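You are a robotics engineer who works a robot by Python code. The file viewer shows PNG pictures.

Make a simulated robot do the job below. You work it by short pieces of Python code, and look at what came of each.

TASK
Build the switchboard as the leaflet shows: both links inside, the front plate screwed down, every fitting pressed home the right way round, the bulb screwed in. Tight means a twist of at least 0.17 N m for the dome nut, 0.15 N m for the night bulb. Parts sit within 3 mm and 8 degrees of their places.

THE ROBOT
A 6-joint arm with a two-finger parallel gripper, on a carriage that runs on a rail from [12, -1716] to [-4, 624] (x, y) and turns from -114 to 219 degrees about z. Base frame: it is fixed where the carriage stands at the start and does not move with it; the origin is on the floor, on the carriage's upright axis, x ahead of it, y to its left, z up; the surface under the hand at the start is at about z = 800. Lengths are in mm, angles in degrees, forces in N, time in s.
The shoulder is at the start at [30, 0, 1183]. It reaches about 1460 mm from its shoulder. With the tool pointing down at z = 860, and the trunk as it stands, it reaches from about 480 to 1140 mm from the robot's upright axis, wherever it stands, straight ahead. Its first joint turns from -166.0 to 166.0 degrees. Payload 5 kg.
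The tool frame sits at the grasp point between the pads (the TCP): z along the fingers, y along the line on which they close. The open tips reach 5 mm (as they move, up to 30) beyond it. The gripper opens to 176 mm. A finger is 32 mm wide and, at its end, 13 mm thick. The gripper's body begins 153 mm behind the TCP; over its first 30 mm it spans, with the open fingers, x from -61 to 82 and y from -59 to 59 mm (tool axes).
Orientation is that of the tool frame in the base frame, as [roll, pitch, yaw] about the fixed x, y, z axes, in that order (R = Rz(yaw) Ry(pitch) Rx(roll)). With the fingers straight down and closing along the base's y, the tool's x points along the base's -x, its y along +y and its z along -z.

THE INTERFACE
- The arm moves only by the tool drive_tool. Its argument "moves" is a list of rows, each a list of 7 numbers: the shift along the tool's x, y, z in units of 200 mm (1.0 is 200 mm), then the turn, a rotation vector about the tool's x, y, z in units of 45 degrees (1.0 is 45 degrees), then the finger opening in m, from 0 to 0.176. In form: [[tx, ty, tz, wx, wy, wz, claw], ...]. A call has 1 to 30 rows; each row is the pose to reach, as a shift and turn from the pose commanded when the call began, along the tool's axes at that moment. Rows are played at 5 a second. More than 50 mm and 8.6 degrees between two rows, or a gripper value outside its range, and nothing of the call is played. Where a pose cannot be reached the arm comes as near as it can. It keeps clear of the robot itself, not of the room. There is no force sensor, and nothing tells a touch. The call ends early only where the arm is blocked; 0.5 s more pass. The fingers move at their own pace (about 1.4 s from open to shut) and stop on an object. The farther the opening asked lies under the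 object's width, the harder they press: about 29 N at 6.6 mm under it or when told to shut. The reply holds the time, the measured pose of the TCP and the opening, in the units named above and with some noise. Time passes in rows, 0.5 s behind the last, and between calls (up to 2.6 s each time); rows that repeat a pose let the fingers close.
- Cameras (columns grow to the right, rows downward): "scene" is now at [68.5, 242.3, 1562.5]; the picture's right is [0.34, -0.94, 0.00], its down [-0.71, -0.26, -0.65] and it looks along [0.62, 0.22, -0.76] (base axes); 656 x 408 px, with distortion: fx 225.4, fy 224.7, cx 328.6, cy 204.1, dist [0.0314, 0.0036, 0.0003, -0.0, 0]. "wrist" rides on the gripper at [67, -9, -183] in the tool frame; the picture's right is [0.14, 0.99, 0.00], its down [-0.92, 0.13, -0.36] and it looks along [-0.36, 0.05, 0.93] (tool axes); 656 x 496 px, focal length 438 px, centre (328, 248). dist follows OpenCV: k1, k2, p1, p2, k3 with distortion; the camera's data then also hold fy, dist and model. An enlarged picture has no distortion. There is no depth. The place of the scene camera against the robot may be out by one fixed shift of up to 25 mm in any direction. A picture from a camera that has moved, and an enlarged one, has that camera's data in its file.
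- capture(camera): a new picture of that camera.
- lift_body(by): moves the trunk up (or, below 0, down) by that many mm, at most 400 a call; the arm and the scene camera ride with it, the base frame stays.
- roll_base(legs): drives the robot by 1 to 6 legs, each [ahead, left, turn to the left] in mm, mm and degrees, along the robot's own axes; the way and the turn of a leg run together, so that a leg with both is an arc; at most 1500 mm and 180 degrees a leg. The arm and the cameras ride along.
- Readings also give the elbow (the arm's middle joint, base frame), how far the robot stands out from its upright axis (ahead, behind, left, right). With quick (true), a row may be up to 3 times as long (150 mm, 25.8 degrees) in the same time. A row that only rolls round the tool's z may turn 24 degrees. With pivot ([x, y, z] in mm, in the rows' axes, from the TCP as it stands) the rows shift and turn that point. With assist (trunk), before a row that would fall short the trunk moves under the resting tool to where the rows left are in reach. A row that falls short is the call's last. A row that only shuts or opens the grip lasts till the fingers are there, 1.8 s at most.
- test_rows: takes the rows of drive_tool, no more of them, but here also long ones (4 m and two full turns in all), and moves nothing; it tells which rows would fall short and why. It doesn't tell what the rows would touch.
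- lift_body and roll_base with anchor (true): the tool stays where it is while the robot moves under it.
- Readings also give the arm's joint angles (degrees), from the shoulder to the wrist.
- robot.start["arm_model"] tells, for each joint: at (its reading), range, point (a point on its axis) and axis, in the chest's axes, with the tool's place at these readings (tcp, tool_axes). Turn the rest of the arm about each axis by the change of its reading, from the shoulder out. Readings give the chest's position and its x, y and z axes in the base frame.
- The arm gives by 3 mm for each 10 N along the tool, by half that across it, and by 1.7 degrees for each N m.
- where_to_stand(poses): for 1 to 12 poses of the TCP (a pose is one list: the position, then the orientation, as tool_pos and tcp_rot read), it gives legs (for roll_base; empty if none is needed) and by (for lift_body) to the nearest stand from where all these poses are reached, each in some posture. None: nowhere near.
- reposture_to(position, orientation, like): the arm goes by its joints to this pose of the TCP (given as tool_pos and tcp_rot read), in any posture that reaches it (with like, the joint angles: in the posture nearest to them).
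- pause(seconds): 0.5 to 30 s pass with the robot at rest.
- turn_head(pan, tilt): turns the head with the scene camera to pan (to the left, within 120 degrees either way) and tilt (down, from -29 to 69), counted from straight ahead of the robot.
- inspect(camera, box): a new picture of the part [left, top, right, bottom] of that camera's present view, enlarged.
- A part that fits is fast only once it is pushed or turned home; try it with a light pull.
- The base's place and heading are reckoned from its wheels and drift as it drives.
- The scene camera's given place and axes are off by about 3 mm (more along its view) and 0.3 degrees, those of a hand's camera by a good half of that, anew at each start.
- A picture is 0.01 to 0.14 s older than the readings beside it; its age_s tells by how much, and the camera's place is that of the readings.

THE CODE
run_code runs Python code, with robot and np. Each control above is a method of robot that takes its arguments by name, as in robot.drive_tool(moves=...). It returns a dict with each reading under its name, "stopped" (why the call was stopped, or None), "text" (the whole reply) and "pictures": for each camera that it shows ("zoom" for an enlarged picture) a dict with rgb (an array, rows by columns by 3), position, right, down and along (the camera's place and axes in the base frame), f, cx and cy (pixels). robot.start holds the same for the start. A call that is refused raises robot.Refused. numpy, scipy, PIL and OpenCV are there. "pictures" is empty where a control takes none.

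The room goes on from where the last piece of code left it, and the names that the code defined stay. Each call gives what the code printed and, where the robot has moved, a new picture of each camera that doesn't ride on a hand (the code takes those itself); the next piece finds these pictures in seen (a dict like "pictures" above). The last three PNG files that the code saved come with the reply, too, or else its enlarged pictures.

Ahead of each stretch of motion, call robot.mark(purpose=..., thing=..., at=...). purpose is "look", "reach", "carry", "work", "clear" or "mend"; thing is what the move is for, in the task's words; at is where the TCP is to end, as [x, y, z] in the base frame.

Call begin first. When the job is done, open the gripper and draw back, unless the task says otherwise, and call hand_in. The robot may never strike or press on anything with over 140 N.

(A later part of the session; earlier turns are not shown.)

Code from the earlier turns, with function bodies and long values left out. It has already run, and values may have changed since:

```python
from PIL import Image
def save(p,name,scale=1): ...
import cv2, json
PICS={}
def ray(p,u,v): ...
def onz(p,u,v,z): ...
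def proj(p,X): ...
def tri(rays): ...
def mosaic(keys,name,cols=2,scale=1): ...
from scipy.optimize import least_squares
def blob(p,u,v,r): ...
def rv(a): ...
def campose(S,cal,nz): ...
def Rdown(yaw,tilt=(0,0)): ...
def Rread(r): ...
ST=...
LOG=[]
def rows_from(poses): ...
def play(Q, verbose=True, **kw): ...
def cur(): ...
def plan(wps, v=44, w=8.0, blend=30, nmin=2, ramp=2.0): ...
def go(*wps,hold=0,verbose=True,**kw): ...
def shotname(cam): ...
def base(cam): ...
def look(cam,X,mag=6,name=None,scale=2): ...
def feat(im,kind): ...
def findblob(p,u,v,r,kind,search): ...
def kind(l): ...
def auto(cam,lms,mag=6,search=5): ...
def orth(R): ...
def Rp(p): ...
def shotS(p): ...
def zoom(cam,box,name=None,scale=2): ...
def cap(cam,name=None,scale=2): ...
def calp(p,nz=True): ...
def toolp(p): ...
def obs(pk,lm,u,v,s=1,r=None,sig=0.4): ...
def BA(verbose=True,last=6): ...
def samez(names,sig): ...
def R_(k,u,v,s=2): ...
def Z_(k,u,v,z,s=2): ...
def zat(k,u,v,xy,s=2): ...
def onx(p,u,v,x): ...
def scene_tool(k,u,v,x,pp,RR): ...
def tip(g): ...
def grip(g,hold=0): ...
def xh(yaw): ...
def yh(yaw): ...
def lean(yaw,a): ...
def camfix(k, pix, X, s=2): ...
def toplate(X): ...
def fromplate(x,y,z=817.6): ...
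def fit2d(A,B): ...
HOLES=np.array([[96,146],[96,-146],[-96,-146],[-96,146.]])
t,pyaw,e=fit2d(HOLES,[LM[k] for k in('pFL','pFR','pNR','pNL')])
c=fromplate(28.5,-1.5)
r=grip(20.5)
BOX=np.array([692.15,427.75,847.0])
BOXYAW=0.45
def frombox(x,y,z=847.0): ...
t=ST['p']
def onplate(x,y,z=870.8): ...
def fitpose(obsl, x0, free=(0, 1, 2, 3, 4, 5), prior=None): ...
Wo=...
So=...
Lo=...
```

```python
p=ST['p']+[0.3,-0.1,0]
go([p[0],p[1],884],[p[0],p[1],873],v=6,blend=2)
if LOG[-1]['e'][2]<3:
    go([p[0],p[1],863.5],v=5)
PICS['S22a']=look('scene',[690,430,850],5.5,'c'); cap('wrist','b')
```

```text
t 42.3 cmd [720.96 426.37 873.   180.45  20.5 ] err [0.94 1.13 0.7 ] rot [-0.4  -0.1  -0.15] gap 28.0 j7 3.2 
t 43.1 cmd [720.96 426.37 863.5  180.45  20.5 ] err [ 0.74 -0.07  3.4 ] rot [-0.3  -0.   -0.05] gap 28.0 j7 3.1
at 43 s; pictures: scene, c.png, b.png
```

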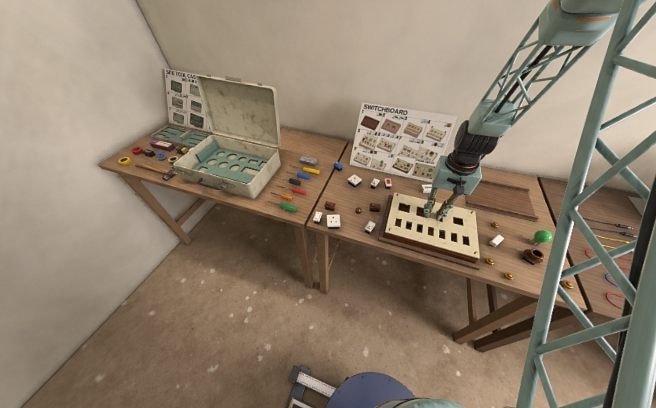

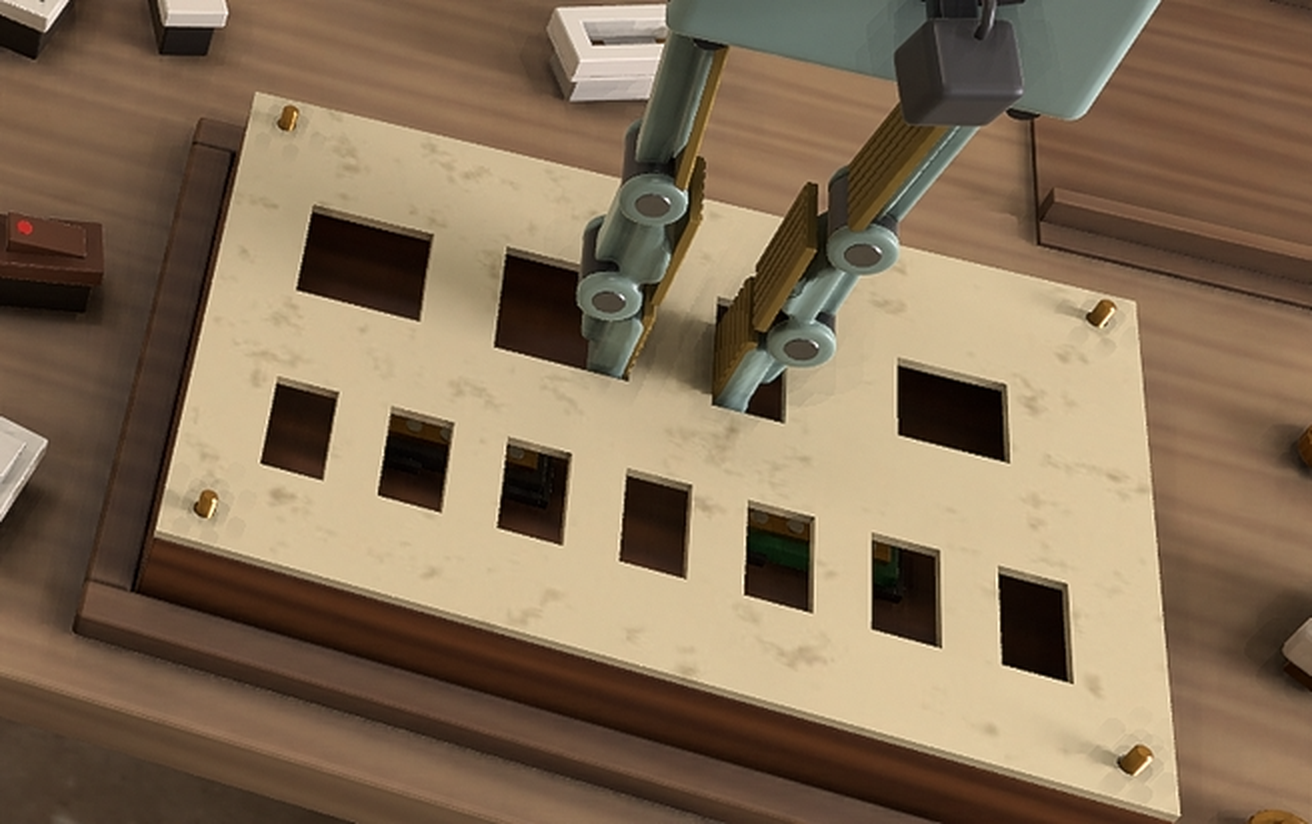

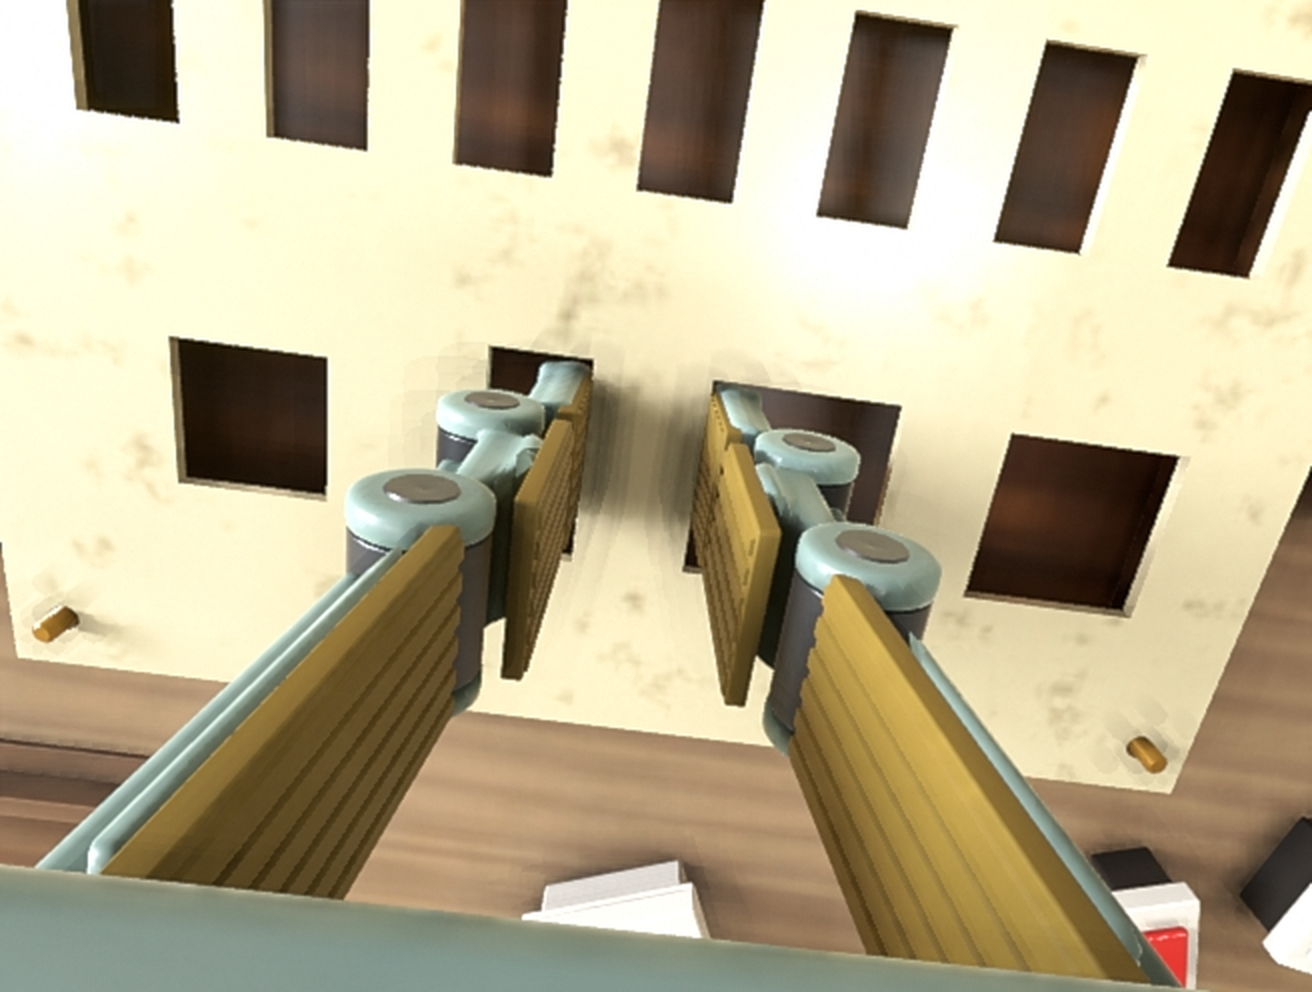

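```python
print(fitpose([('S22a',u/2,v/2,X) for (u,v),X in zip([(255,92),(1137,301),(1181,815),(155,531),(261,463),(1074,684),(297,291),(1011,463)],[(110,160,0),(110,-160,0),(-110,-160,0),(-110,160,0),(-70.3,130.85,0),(-70.3,-130.85,0),(12.6,130.4,0),(16.6,-114.4,0)])],[692,428,847,0,0,0.45],(0,1,2,5)))
N0=[(795,192),(613,228),(577,175),(612,8)]
for i,(x,y) in enumerate(N0): PICS['S22n%d'%i]=look('scene',[x,y,806],24)
mosaic(['S22n%d'%i for i in range(4)],'a')
save(PICS['W1_0'],'b.png',2); save(PICS['S0d'],'c.png',2)
```

```text
(array([692.4 , 427.77, 847.13,   0.  ,   0.  ,   0.47]), np.float64(0.40106402238301864))
at 43 s; pictures: a.png, b.png, c.png
```

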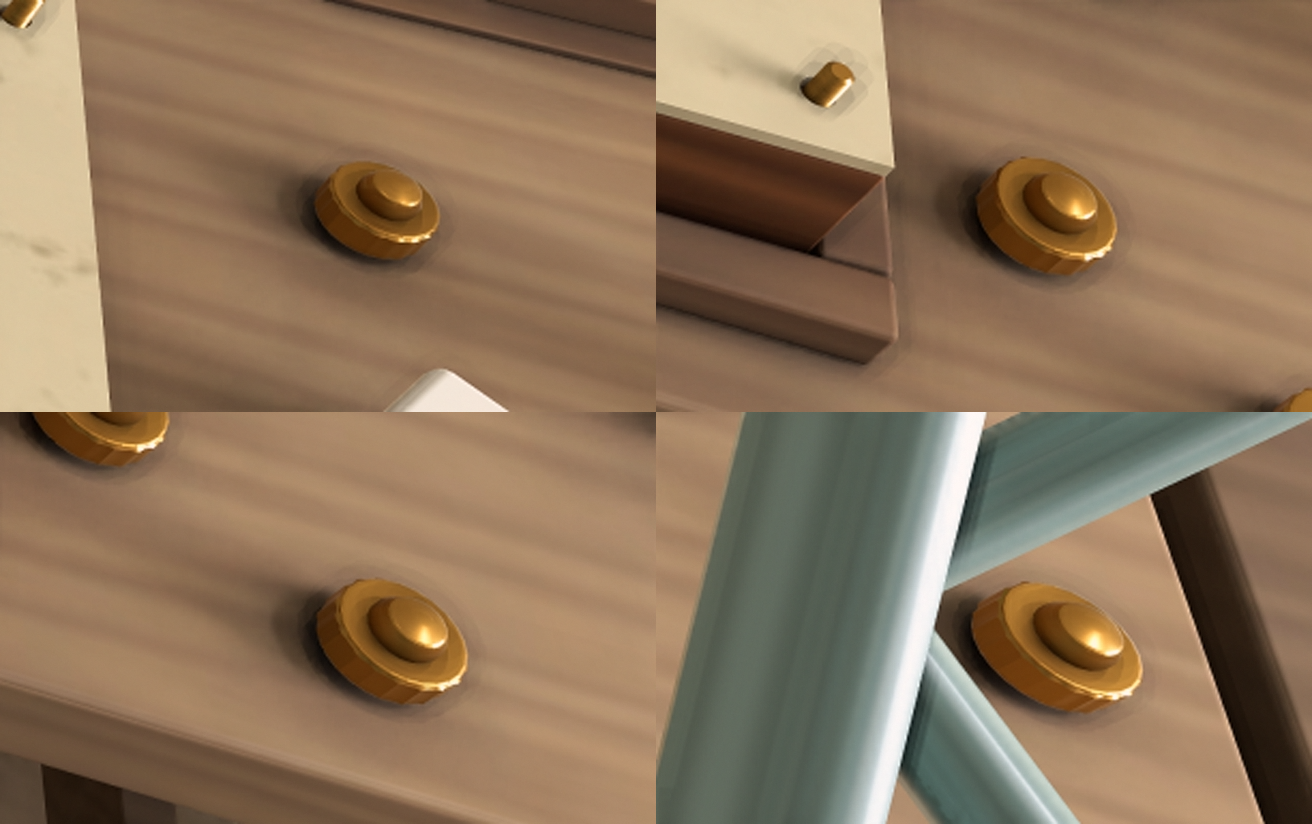

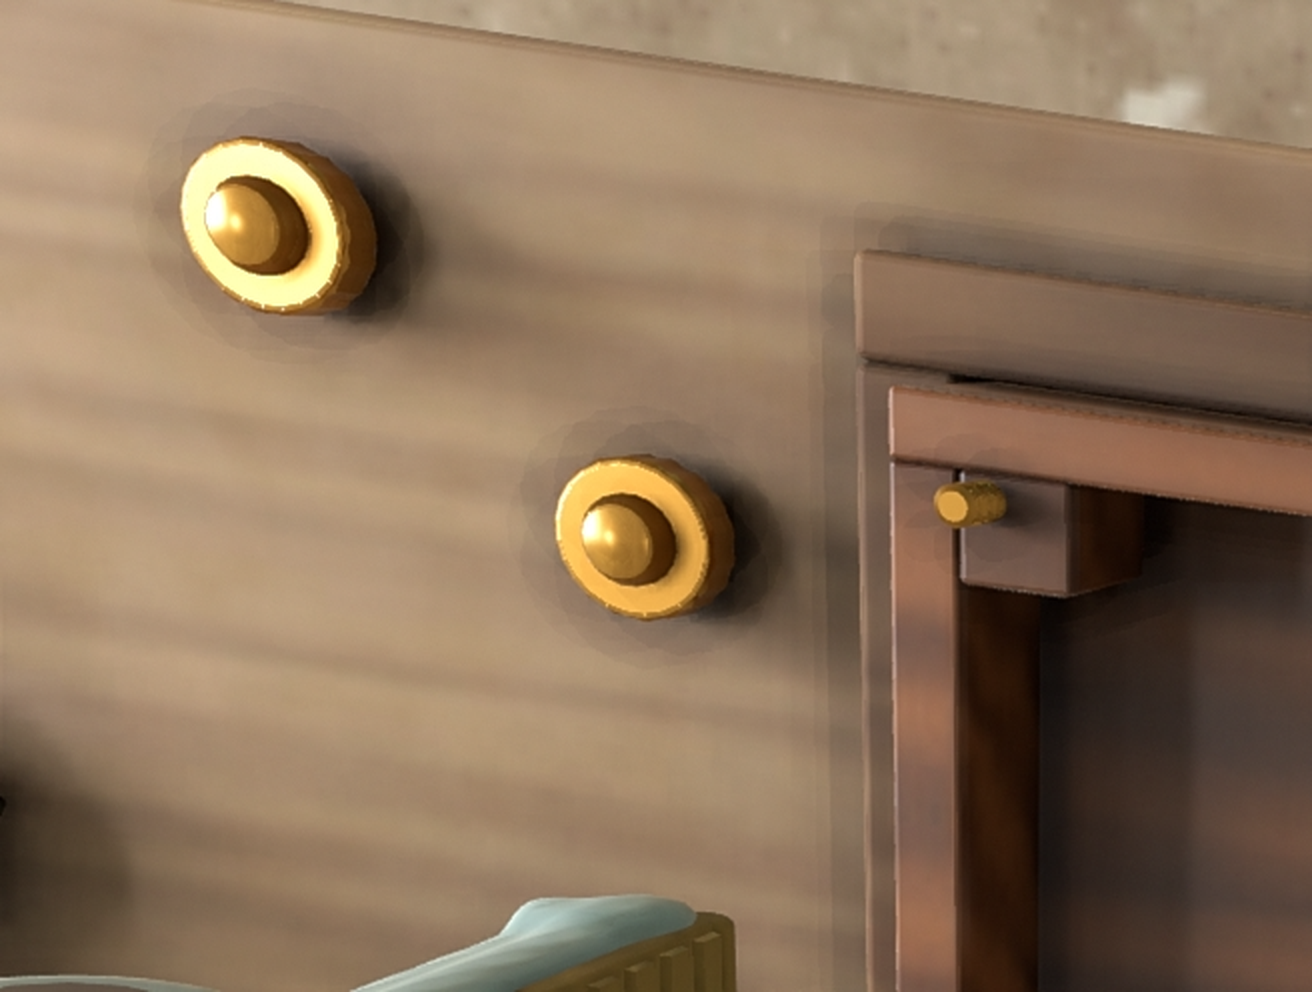

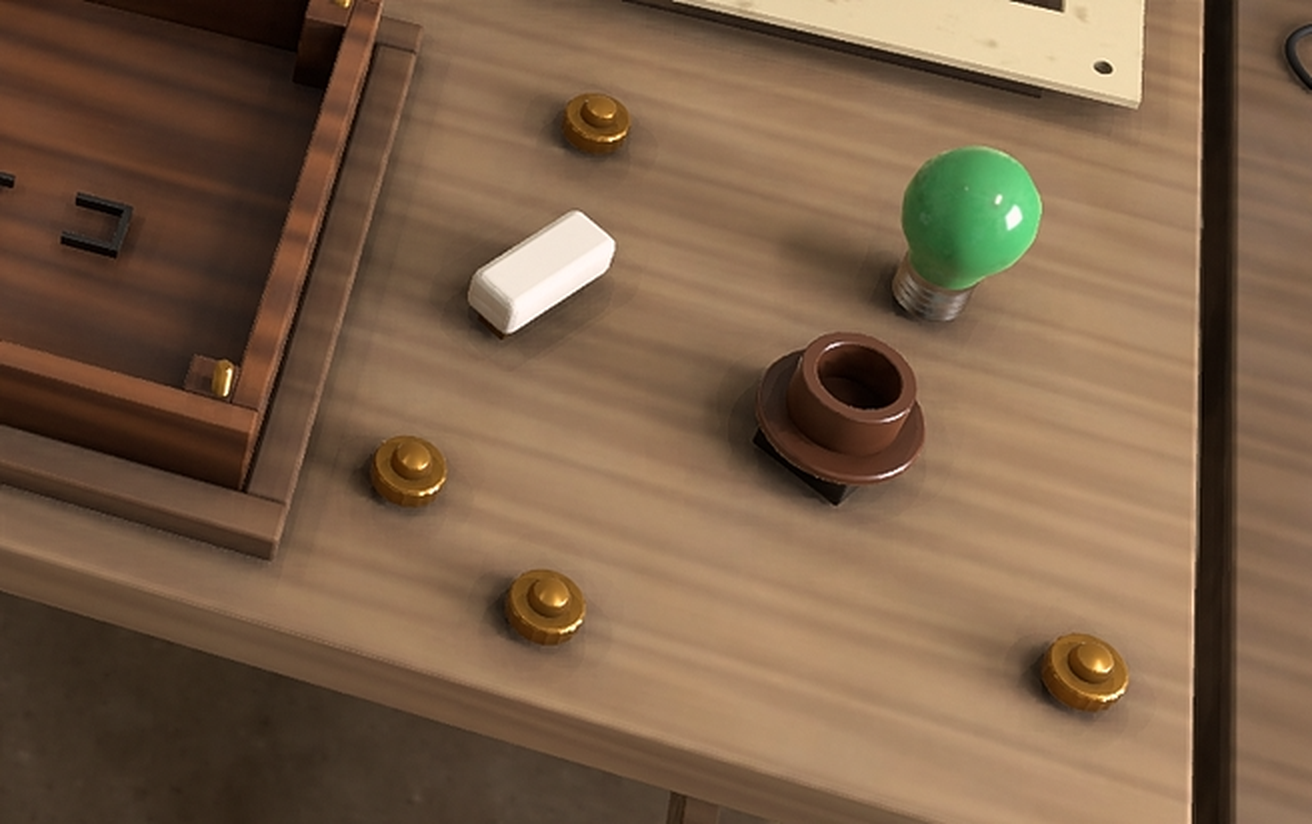

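```python
def circ(c,r,z=None,n=48):
    a=np.linspace(0,2*np.pi,n+1); return np.stack([c[0]+r*np.cos(a),c[1]+r*np.sin(a),np.full(n+1,c[2] if z is None else z)],1)
def rect(c,lx,ly,yaw,z): return np.array([[sx*lx/2,sy*ly/2,0] for sx,sy in[(1,1),(1,-1),(-1,-1),(-1,1),(1,1)]])@rv([0,0,yaw]).T+[c[0],c[1],z]
def over(k,curves,s=2,crop=None,cols=[(0,255,255),(255,0,255),(0,255,0),(255,255,0),(255,0,0),(0,128,255)]):
    p=PICS[k] if isinstance(k,str) else k; q=calp(p); im=np.asarray(p['rgb']).astype(np.uint8); off=np.zeros(2)
    if crop is not None:
        X,w,h=crop; uv=proj(q,X)[0]; off=uv*s-[w/2,h/2]
        im=cv2.warpAffine(im,np.array([[s,0,(s-1)/2-off[0]],[0,s,(s-1)/2-off[1]]],float),(w,h),flags=cv2.INTER_CUBIC)
    else: im=cv2.resize(im,None,fx=s,fy=s,interpolation=cv2.INTER_CUBIC)
    for i,c in enumerate(curves):
        uv=proj(q,c)*s-0.5-off; cv2.polylines(im,[np.round(uv*16).astype(np.int32)],False,cols[i%len(cols)],1,cv2.LINE_AA,4)
    return im
print(tri([R_('W1_0',632,537),R_('S22n1',398,207,1)]),tri([R_('W1_0',262,224),R_('S22n2',400,223,1)]))
print(np.linalg.norm(Z_('W1_0',632,455,807)-Z_('W1_0',636,618,807)))
NUT=[Z_('S22n0',384,204,807,1),Z_('S22n1',398,207,807,1),Z_('S22n2',400,223,807,1),Z_('S22n3',410,228,807,1)];print(np.array(NUT))
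def nutm(c,zb=798.8): return [circ(c,13,zb+8),circ(c,13,zb),circ(c,7,zb+8),circ(c,7,zb+12)]
mosaic([over('S22n%d'%i,nutm(NUT[i]),3,(NUT[i],436,436)) for i in range(4)]+[over('W1_0',nutm(NUT[i]),4,(NUT[i],436,436)) for i in (1,2)],'a',3)
```

```text
(array([613.  , 216.28, 810.  ]), [0.05468074625185818, 0.05468074625188335]) (array([575.17, 162.73, 809.06]), [0.059163364172828095, 0.059163364172937355])
24.760902582557126
[[797.35 180.19 807.  ]
 [615.23 214.71 807.  ]
 [576.58 161.53 807.  ]
 [611.43  -6.34 807.  ]]
at 43 s; pictures: a.png
```

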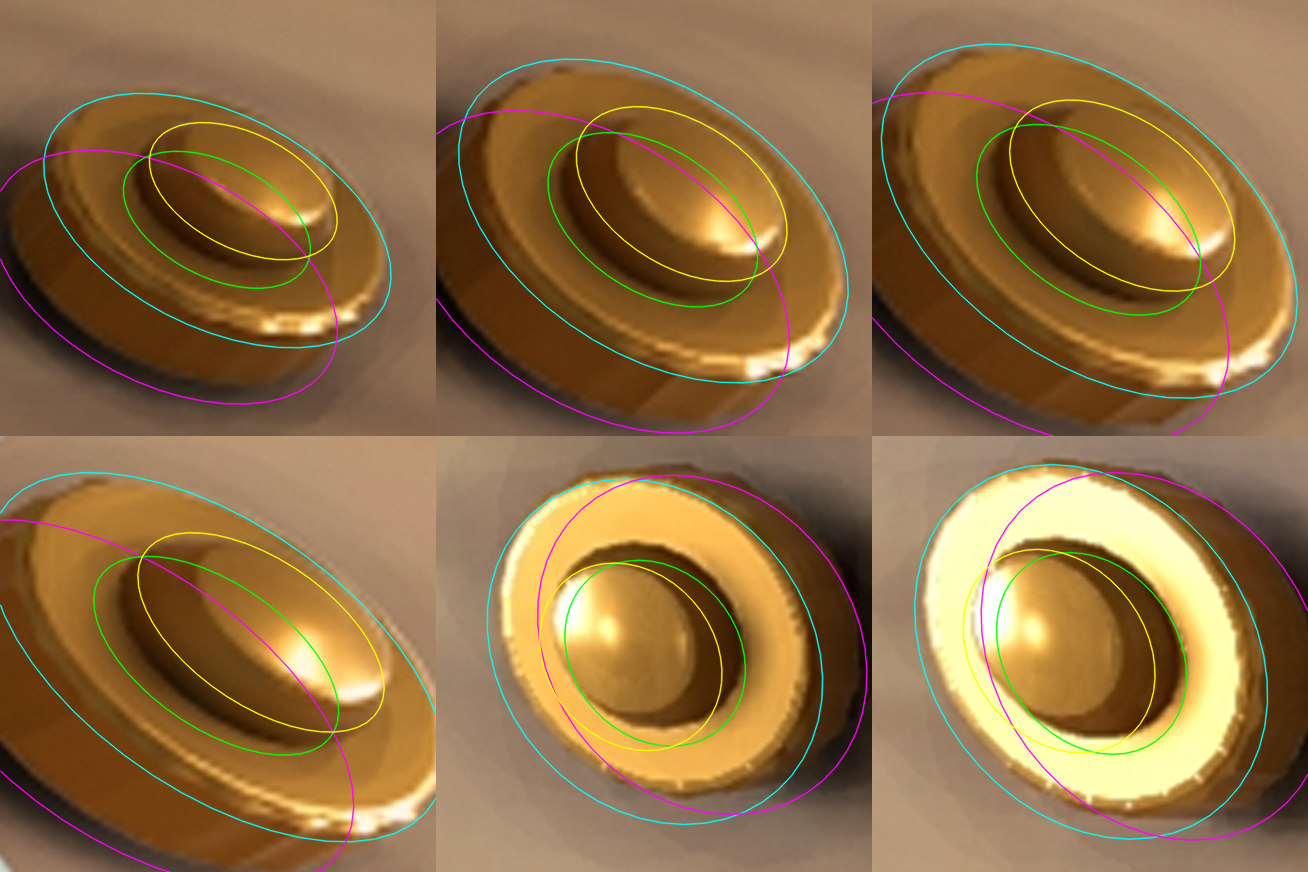

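```python
NUT=[Z_('S22n0',385,203,809,1),Z_('S22n1',399,206,809,1),Z_('S22n2',401,222,809,1),Z_('S22n3',411,227,809,1)];print(np.array(NUT))
def nutm(c,zb=798.8): return [circ(c,11.5,zb+10),circ(c,12,zb+2),circ(c,6.3,zb+10),circ(c,6,zb+15),circ(c,12,zb)]
mosaic([over('S22n%d'%i,nutm(NUT[i]),2.5,(NUT[i]-[0,0,3],436,436)) for i in range(3)]+[over('S0d',nutm(NUT[0]),9,(NUT[0]-[0,0,3],436,436))]+[over('W1_0',nutm(NUT[i]),3.5,(NUT[i],436,436)) for i in (1,2)],'a',3)
```

```text
[[795.8  181.11 809.  ]
 [614.08 215.57 809.  ]
 [575.51 162.53 809.  ]
 [610.27  -4.91 809.  ]]
at 43 s; pictures: a.png
```

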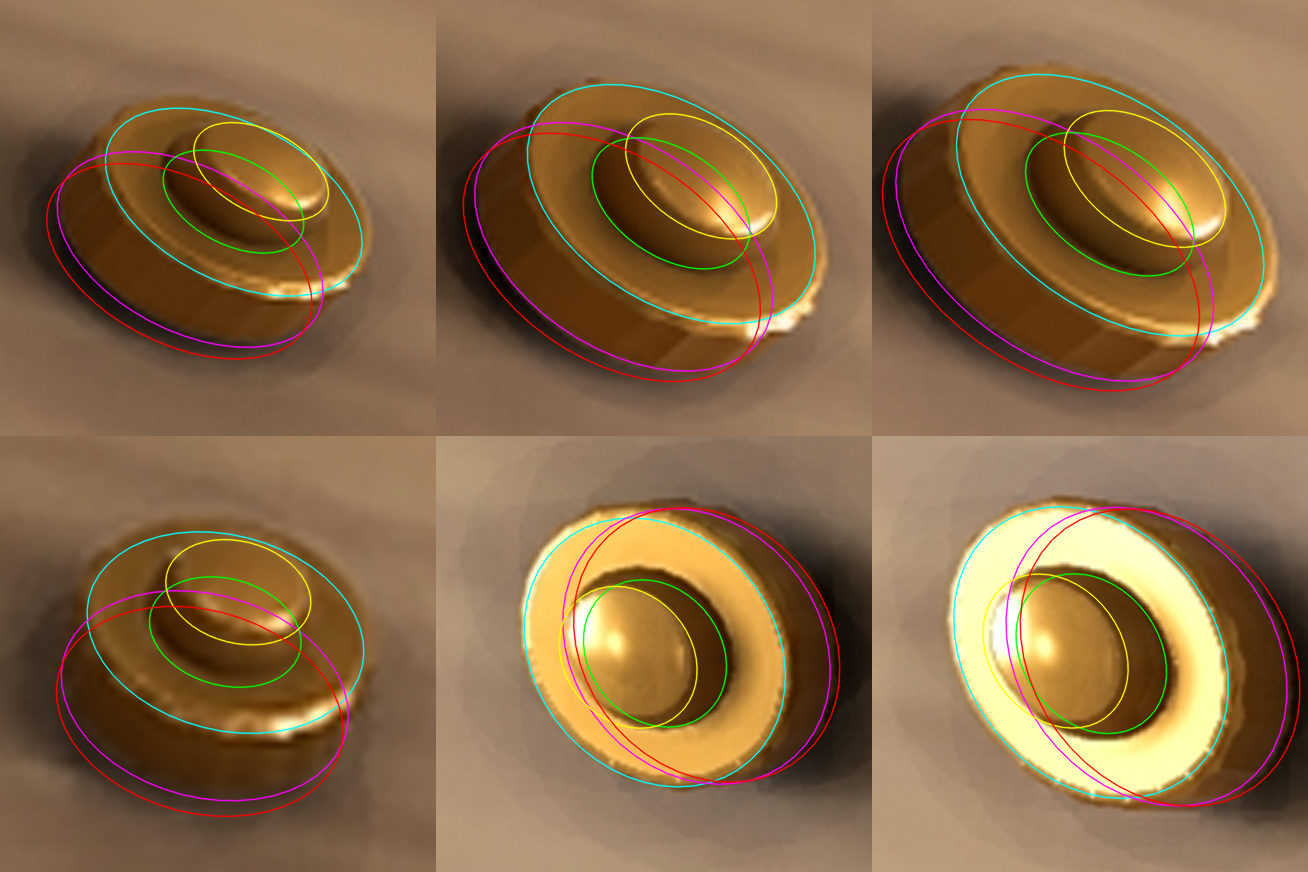

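```python
BOX=np.array([692.25,427.75,847.0]); BOXYAW=0.46
p=ST['p'].copy()
robot.mark(purpose='clear',thing='front plate',at=[p[0],p[1],905])
play([[p[0],p[1],865.5,ST['yaw'],36]]*2)
c=NUT[0]
robot.mark(purpose='reach',thing='dome nut',at=[c[0],c[1],829.5])
go([p[0],p[1],912],[c[0],c[1],912,262,36],[c[0],c[1],858,270,36],blend=22)
PICS['N0h']=look('wrist',c,6)
Image.fromarray(over('N0h',nutm(c),2)).save('a.png'); cap('wrist','b')
```

```text
t 43.9 cmd [720.96 426.37 865.5  180.45  36.  ] err [-0.06  0.33  0.  ] rot [-0.3  -0.   -0.05] gap 36.2 j7 3.0 
t 47.4 cmd [795.8  181.11 858.   270.    36.  ] err [-0.5   0.99  0.2 ] rot [-0.1  0.  -0.1] gap 36.2 j7 -105.5
at 47 s; pictures: scene, a.png, b.png
```

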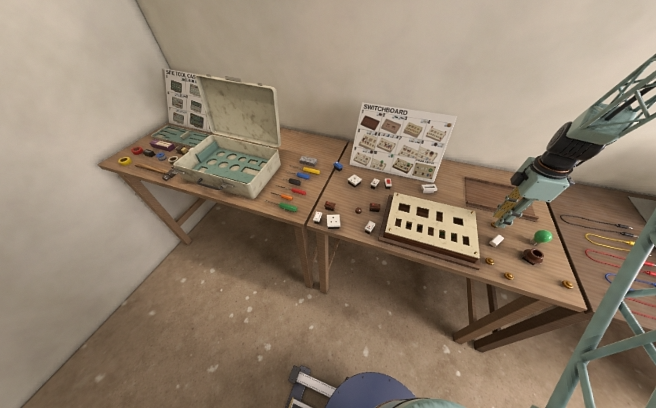

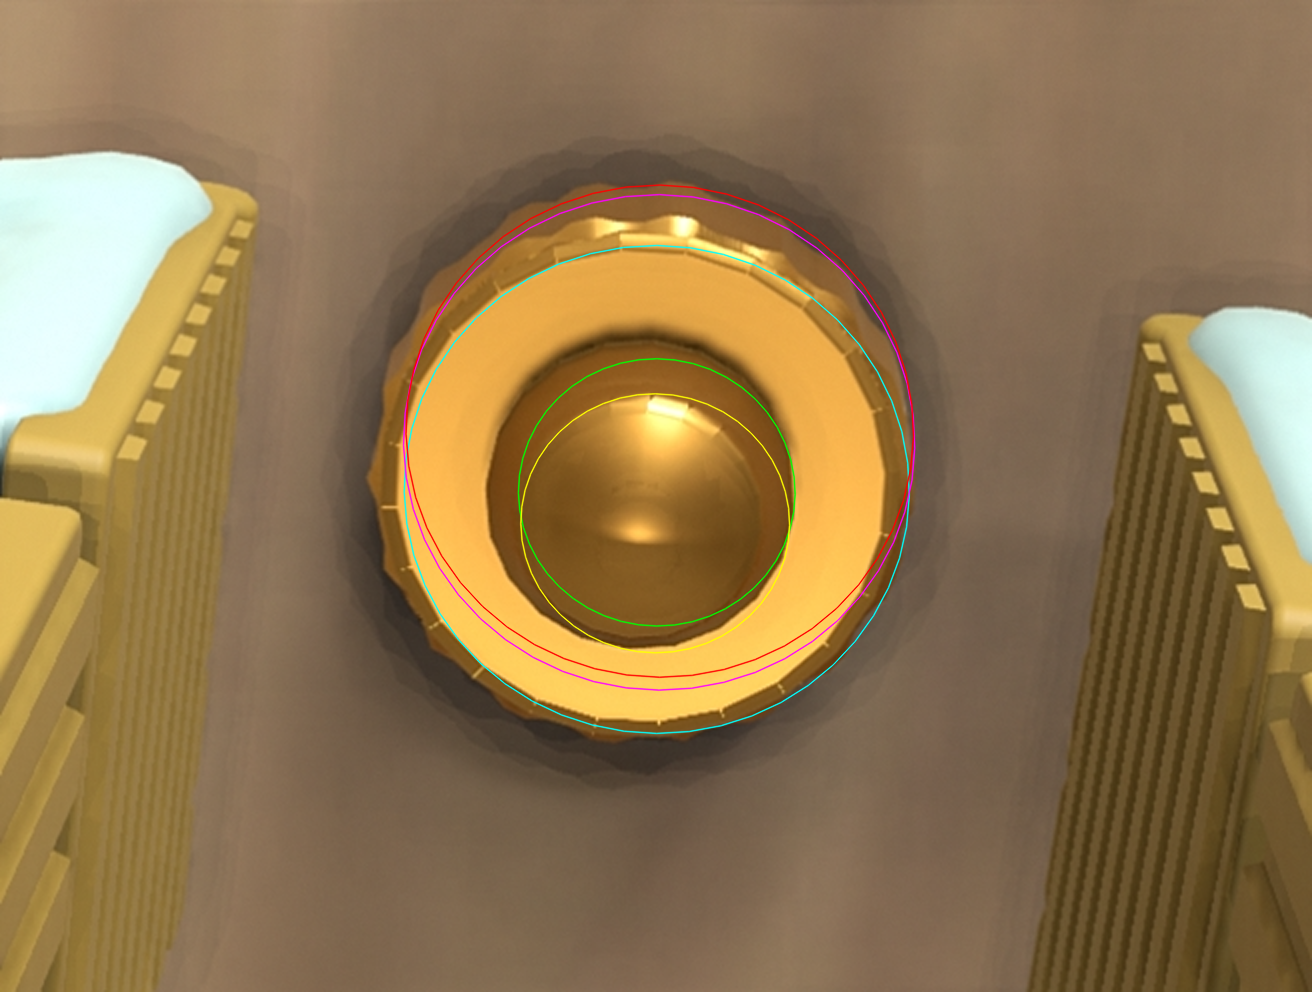

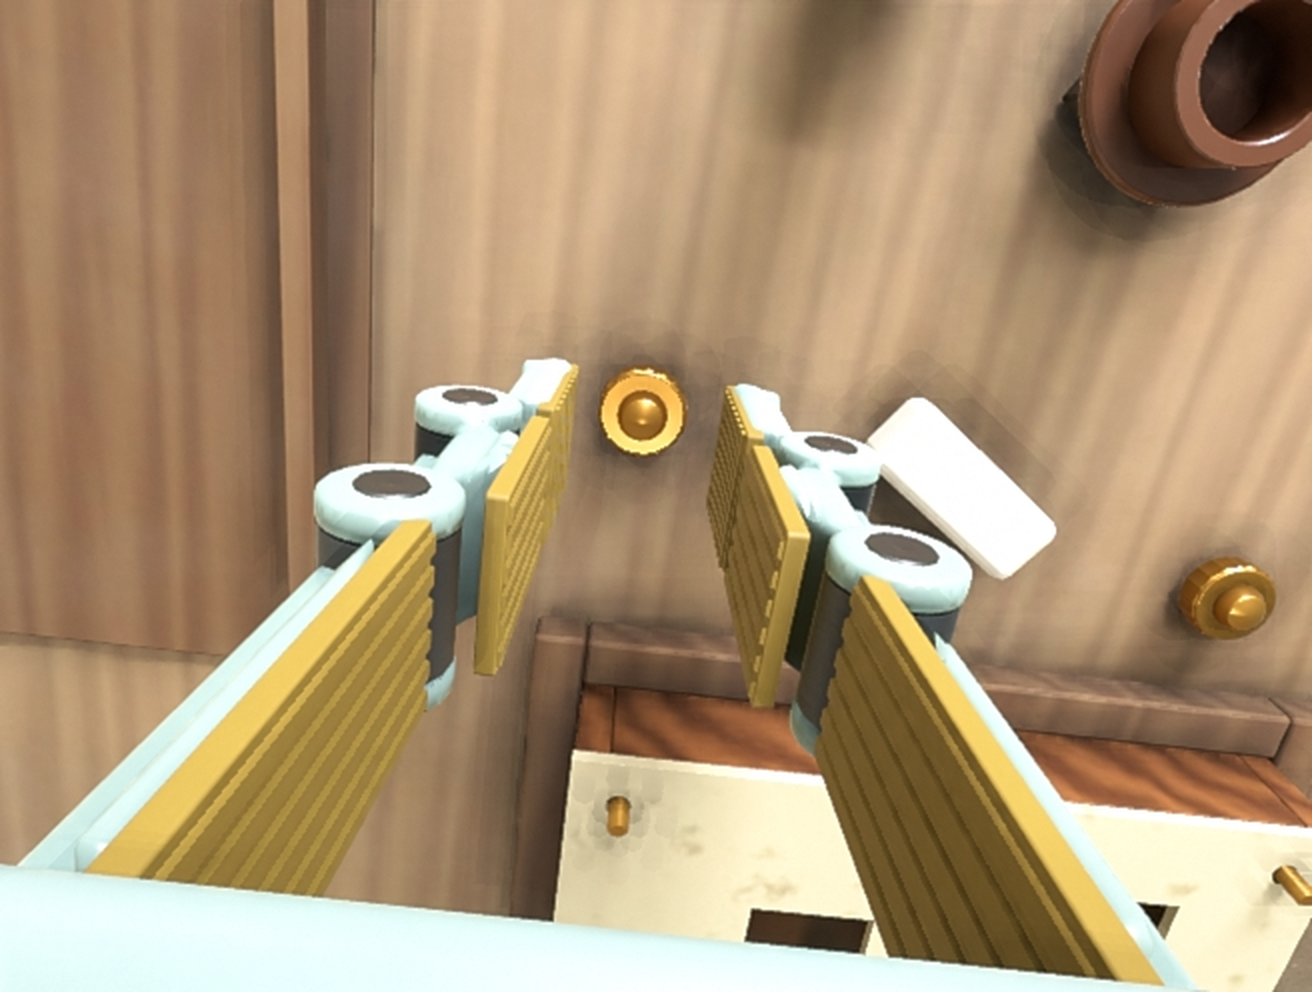

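```python
def fitcirc(k,c,r,z,search=1.5,arc=None,freer=False,pol=0):
    # Hough-like fit of a level circle to picture edges; returns centre, radius, score
    p=PICS[k] if isinstance(k,str) else k; q=calp(p); im=np.asarray(p['rgb']).astype(np.float32)
    res=0.05; R=r+search+2; n=int(2*R/res); g=(np.arange(n)-n/2)*res
    X,Y=np.meshgrid(g,g); uv=proj(q,np.stack([X.ravel()+c[0],Y.ravel()+c[1],np.full(n*n,z)],1)).astype(np.float32)-0.5
    T=cv2.GaussianBlur(cv2.remap(im,uv[:,0].reshape(n,n),uv[:,1].reshape(n,n),cv2.INTER_LINEAR),(0,0),1.6)
    gx=cv2.Sobel(T,cv2.CV_32F,1,0);gy=cv2.Sobel(T,cv2.CV_32F,0,1)
    a=np.radians(np.linspace(*(arc or (0,360)),120,endpoint=False)); ca,sa=np.cos(a),np.sin(a)
    def score(dx,dy,rr):
        ix=np.clip(np.round((dx[...,None]+rr*ca)/res+n/2).astype(int),0,n-1); iy=np.clip(np.round((dy[...,None]+rr*sa)/res+n/2).astype(int),0,n-1)
        G=gx[iy,ix]*ca[:,None]+gy[iy,ix]*sa[:,None]
        G=np.linalg.norm(G,axis=-1) if pol==0 else np.maximum(0,pol*G.sum(-1))
        return np.sqrt(G).mean(-1)
    d=np.arange(-search,search+1e-6,0.05); DX,DY=np.meshgrid(d,d); best=None
    for rr in (np.arange(r-0.5,r+0.51,0.05) if freer else [r]):
        S=score(DX,DY,rr); i=np.unravel_index(S.argmax(),S.shape)
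        if best is None or S[i]>best[2]: best=(np.array([c[0]+DX[i],c[1]+DY[i],z]),rr,float(S[i]))
    return best
print(Z_('N0h',642,485,808.8),fitcirc('N0h',NUT[0],11.1,808.8,freer=True))
STUD={k:frombox(*h,855.4) for k,h in zip(('FL','FR','NR','NL'),HOLES)}
PICS['W24s']=look('wrist',STUD['FR'],8); PICS['W24t']=look('wrist',STUD['NR'],8); PICS['W24n']=look('wrist',NUT[1],8)
PICS['W24f']=zoom('wrist',[415,180,555,300]);PICS['W24h']=zoom('wrist',[506,0,656,113])
mosaic([over('W24s',[circ(STUD['FR'],2),circ(STUD['FR'],3.6,847)],1),over('W24t',[circ(STUD['NR'],2),circ(STUD['NR'],3.6,847)],1),'W24f','W24h'],'a')
print(STUD)
for k,s in (('W24s','FR'),): print(fitcirc(k,STUD[s],1.95,855.4,1,freer=True))
print(fitcirc('W24n',NUT[1],11.1,808.8,freer=True))
```

```text
[796.52 180.79 808.8 ] (array([796.55, 181.06, 808.8 ]), np.float64(11.050000000000006), 14.05848297142381)
{'FL': array([787.07, 574.52, 855.4 ]), 'FR': array([789.42, 282.53, 855.4 ]), 'NR': array([597.43, 280.98, 855.4 ]), 'NL': array([595.08, 572.97, 855.4 ])}
(array([789.12, 282.43, 855.4 ]), np.float64(2.0000000000000004), 6.496568986388384)
(array([613.93, 215.42, 808.8 ]), np.float64(11.500000000000012), 6.7932513150702585)
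at 47 s; pictures: a.png
```

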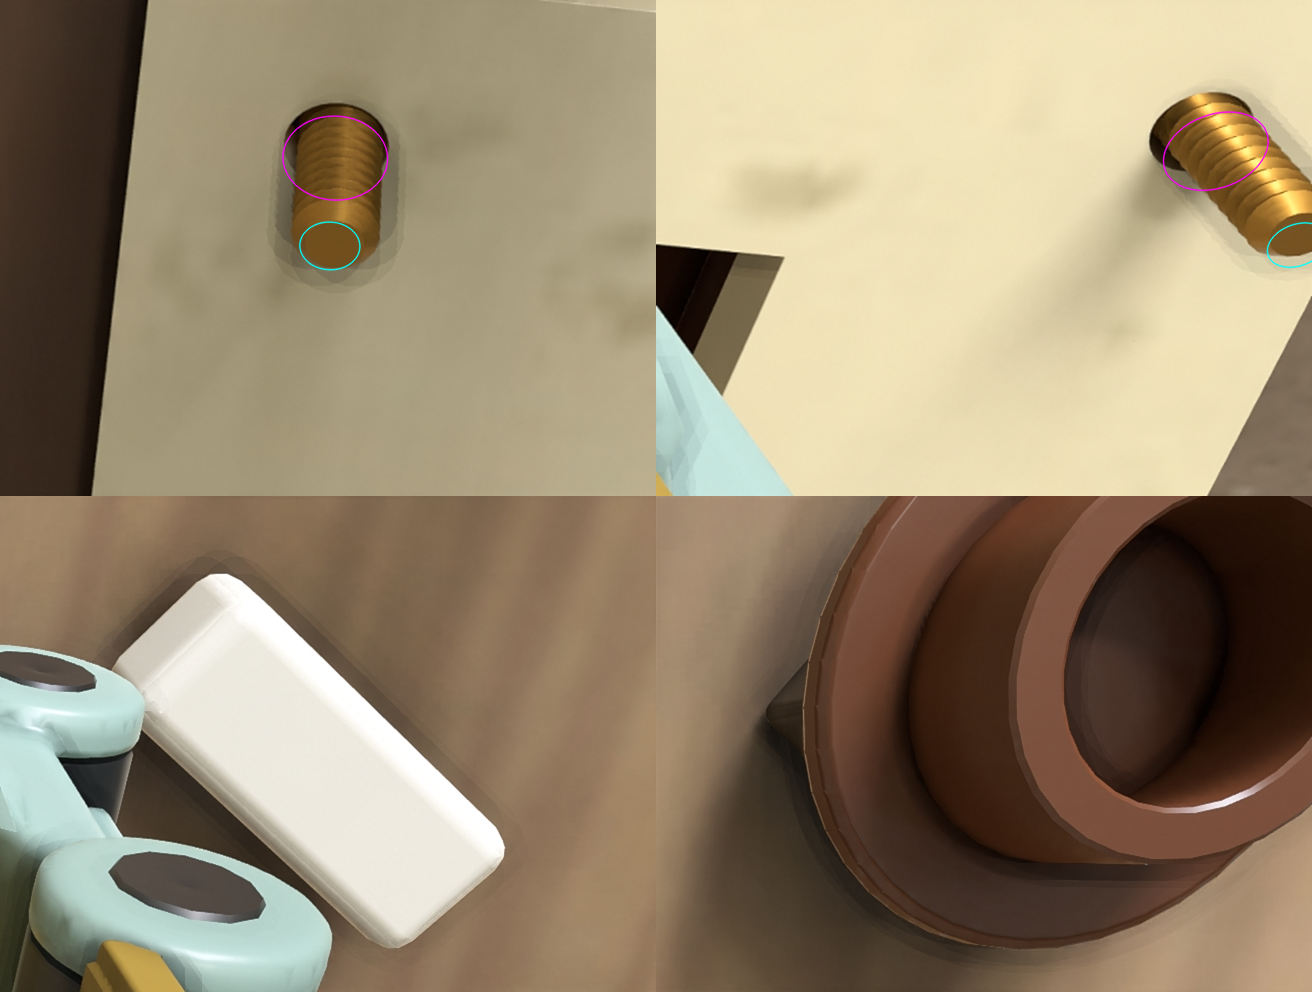

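```python
c=np.array([796.55,180.95])
go([c[0],c[1],829.6,270,33],v=16)
r=grip(19.5)
PICS['N0g']=zoom('wrist',[267,180,377,263],'a')
assert 22<r['finger_gap']<27
s=np.array([789.2,282.4])
def yaw_for(xy,j7): return 180-j7+np.degrees(np.arctan2(xy[1]-394.8,xy[0]+2.6))+0.1
y0=yaw_for(s,-160); print(y0)
robot.mark(purpose='carry',thing='dome nut',at=[s[0],s[1],884])
go([c[0],c[1],905,278],[s[0],s[1],905,y0],[s[0],s[1],891],blend=22)
cap('wrist','b'); PICS['S27a']=look('scene',[s[0],s[1],865],14,'c')
```

```text
t 48.7 cmd [796.55 180.95 829.6  270.    33.  ] err [-0.45 -0.85  2.7 ] rot [-0.1 -0.1 -0.1] gap 33.2 j7 -105.4 
t 49.5 cmd [796.55 180.95 829.6  270.    19.5 ] err [-0.45 -0.85  2.7 ] rot [-0.2 -0.1 -0.1] gap 24.5 j7 -105.4 
332.0205570309745
t 52.2 cmd [789.2  282.4  891.   332.02  19.5 ] err [ 0.5 -0.1  2.2] rot [ 0.09  0.18 -0.02] gap 24.5 j7 -160.5
at 52 s; pictures: scene, a.png, b.png, c.png
```

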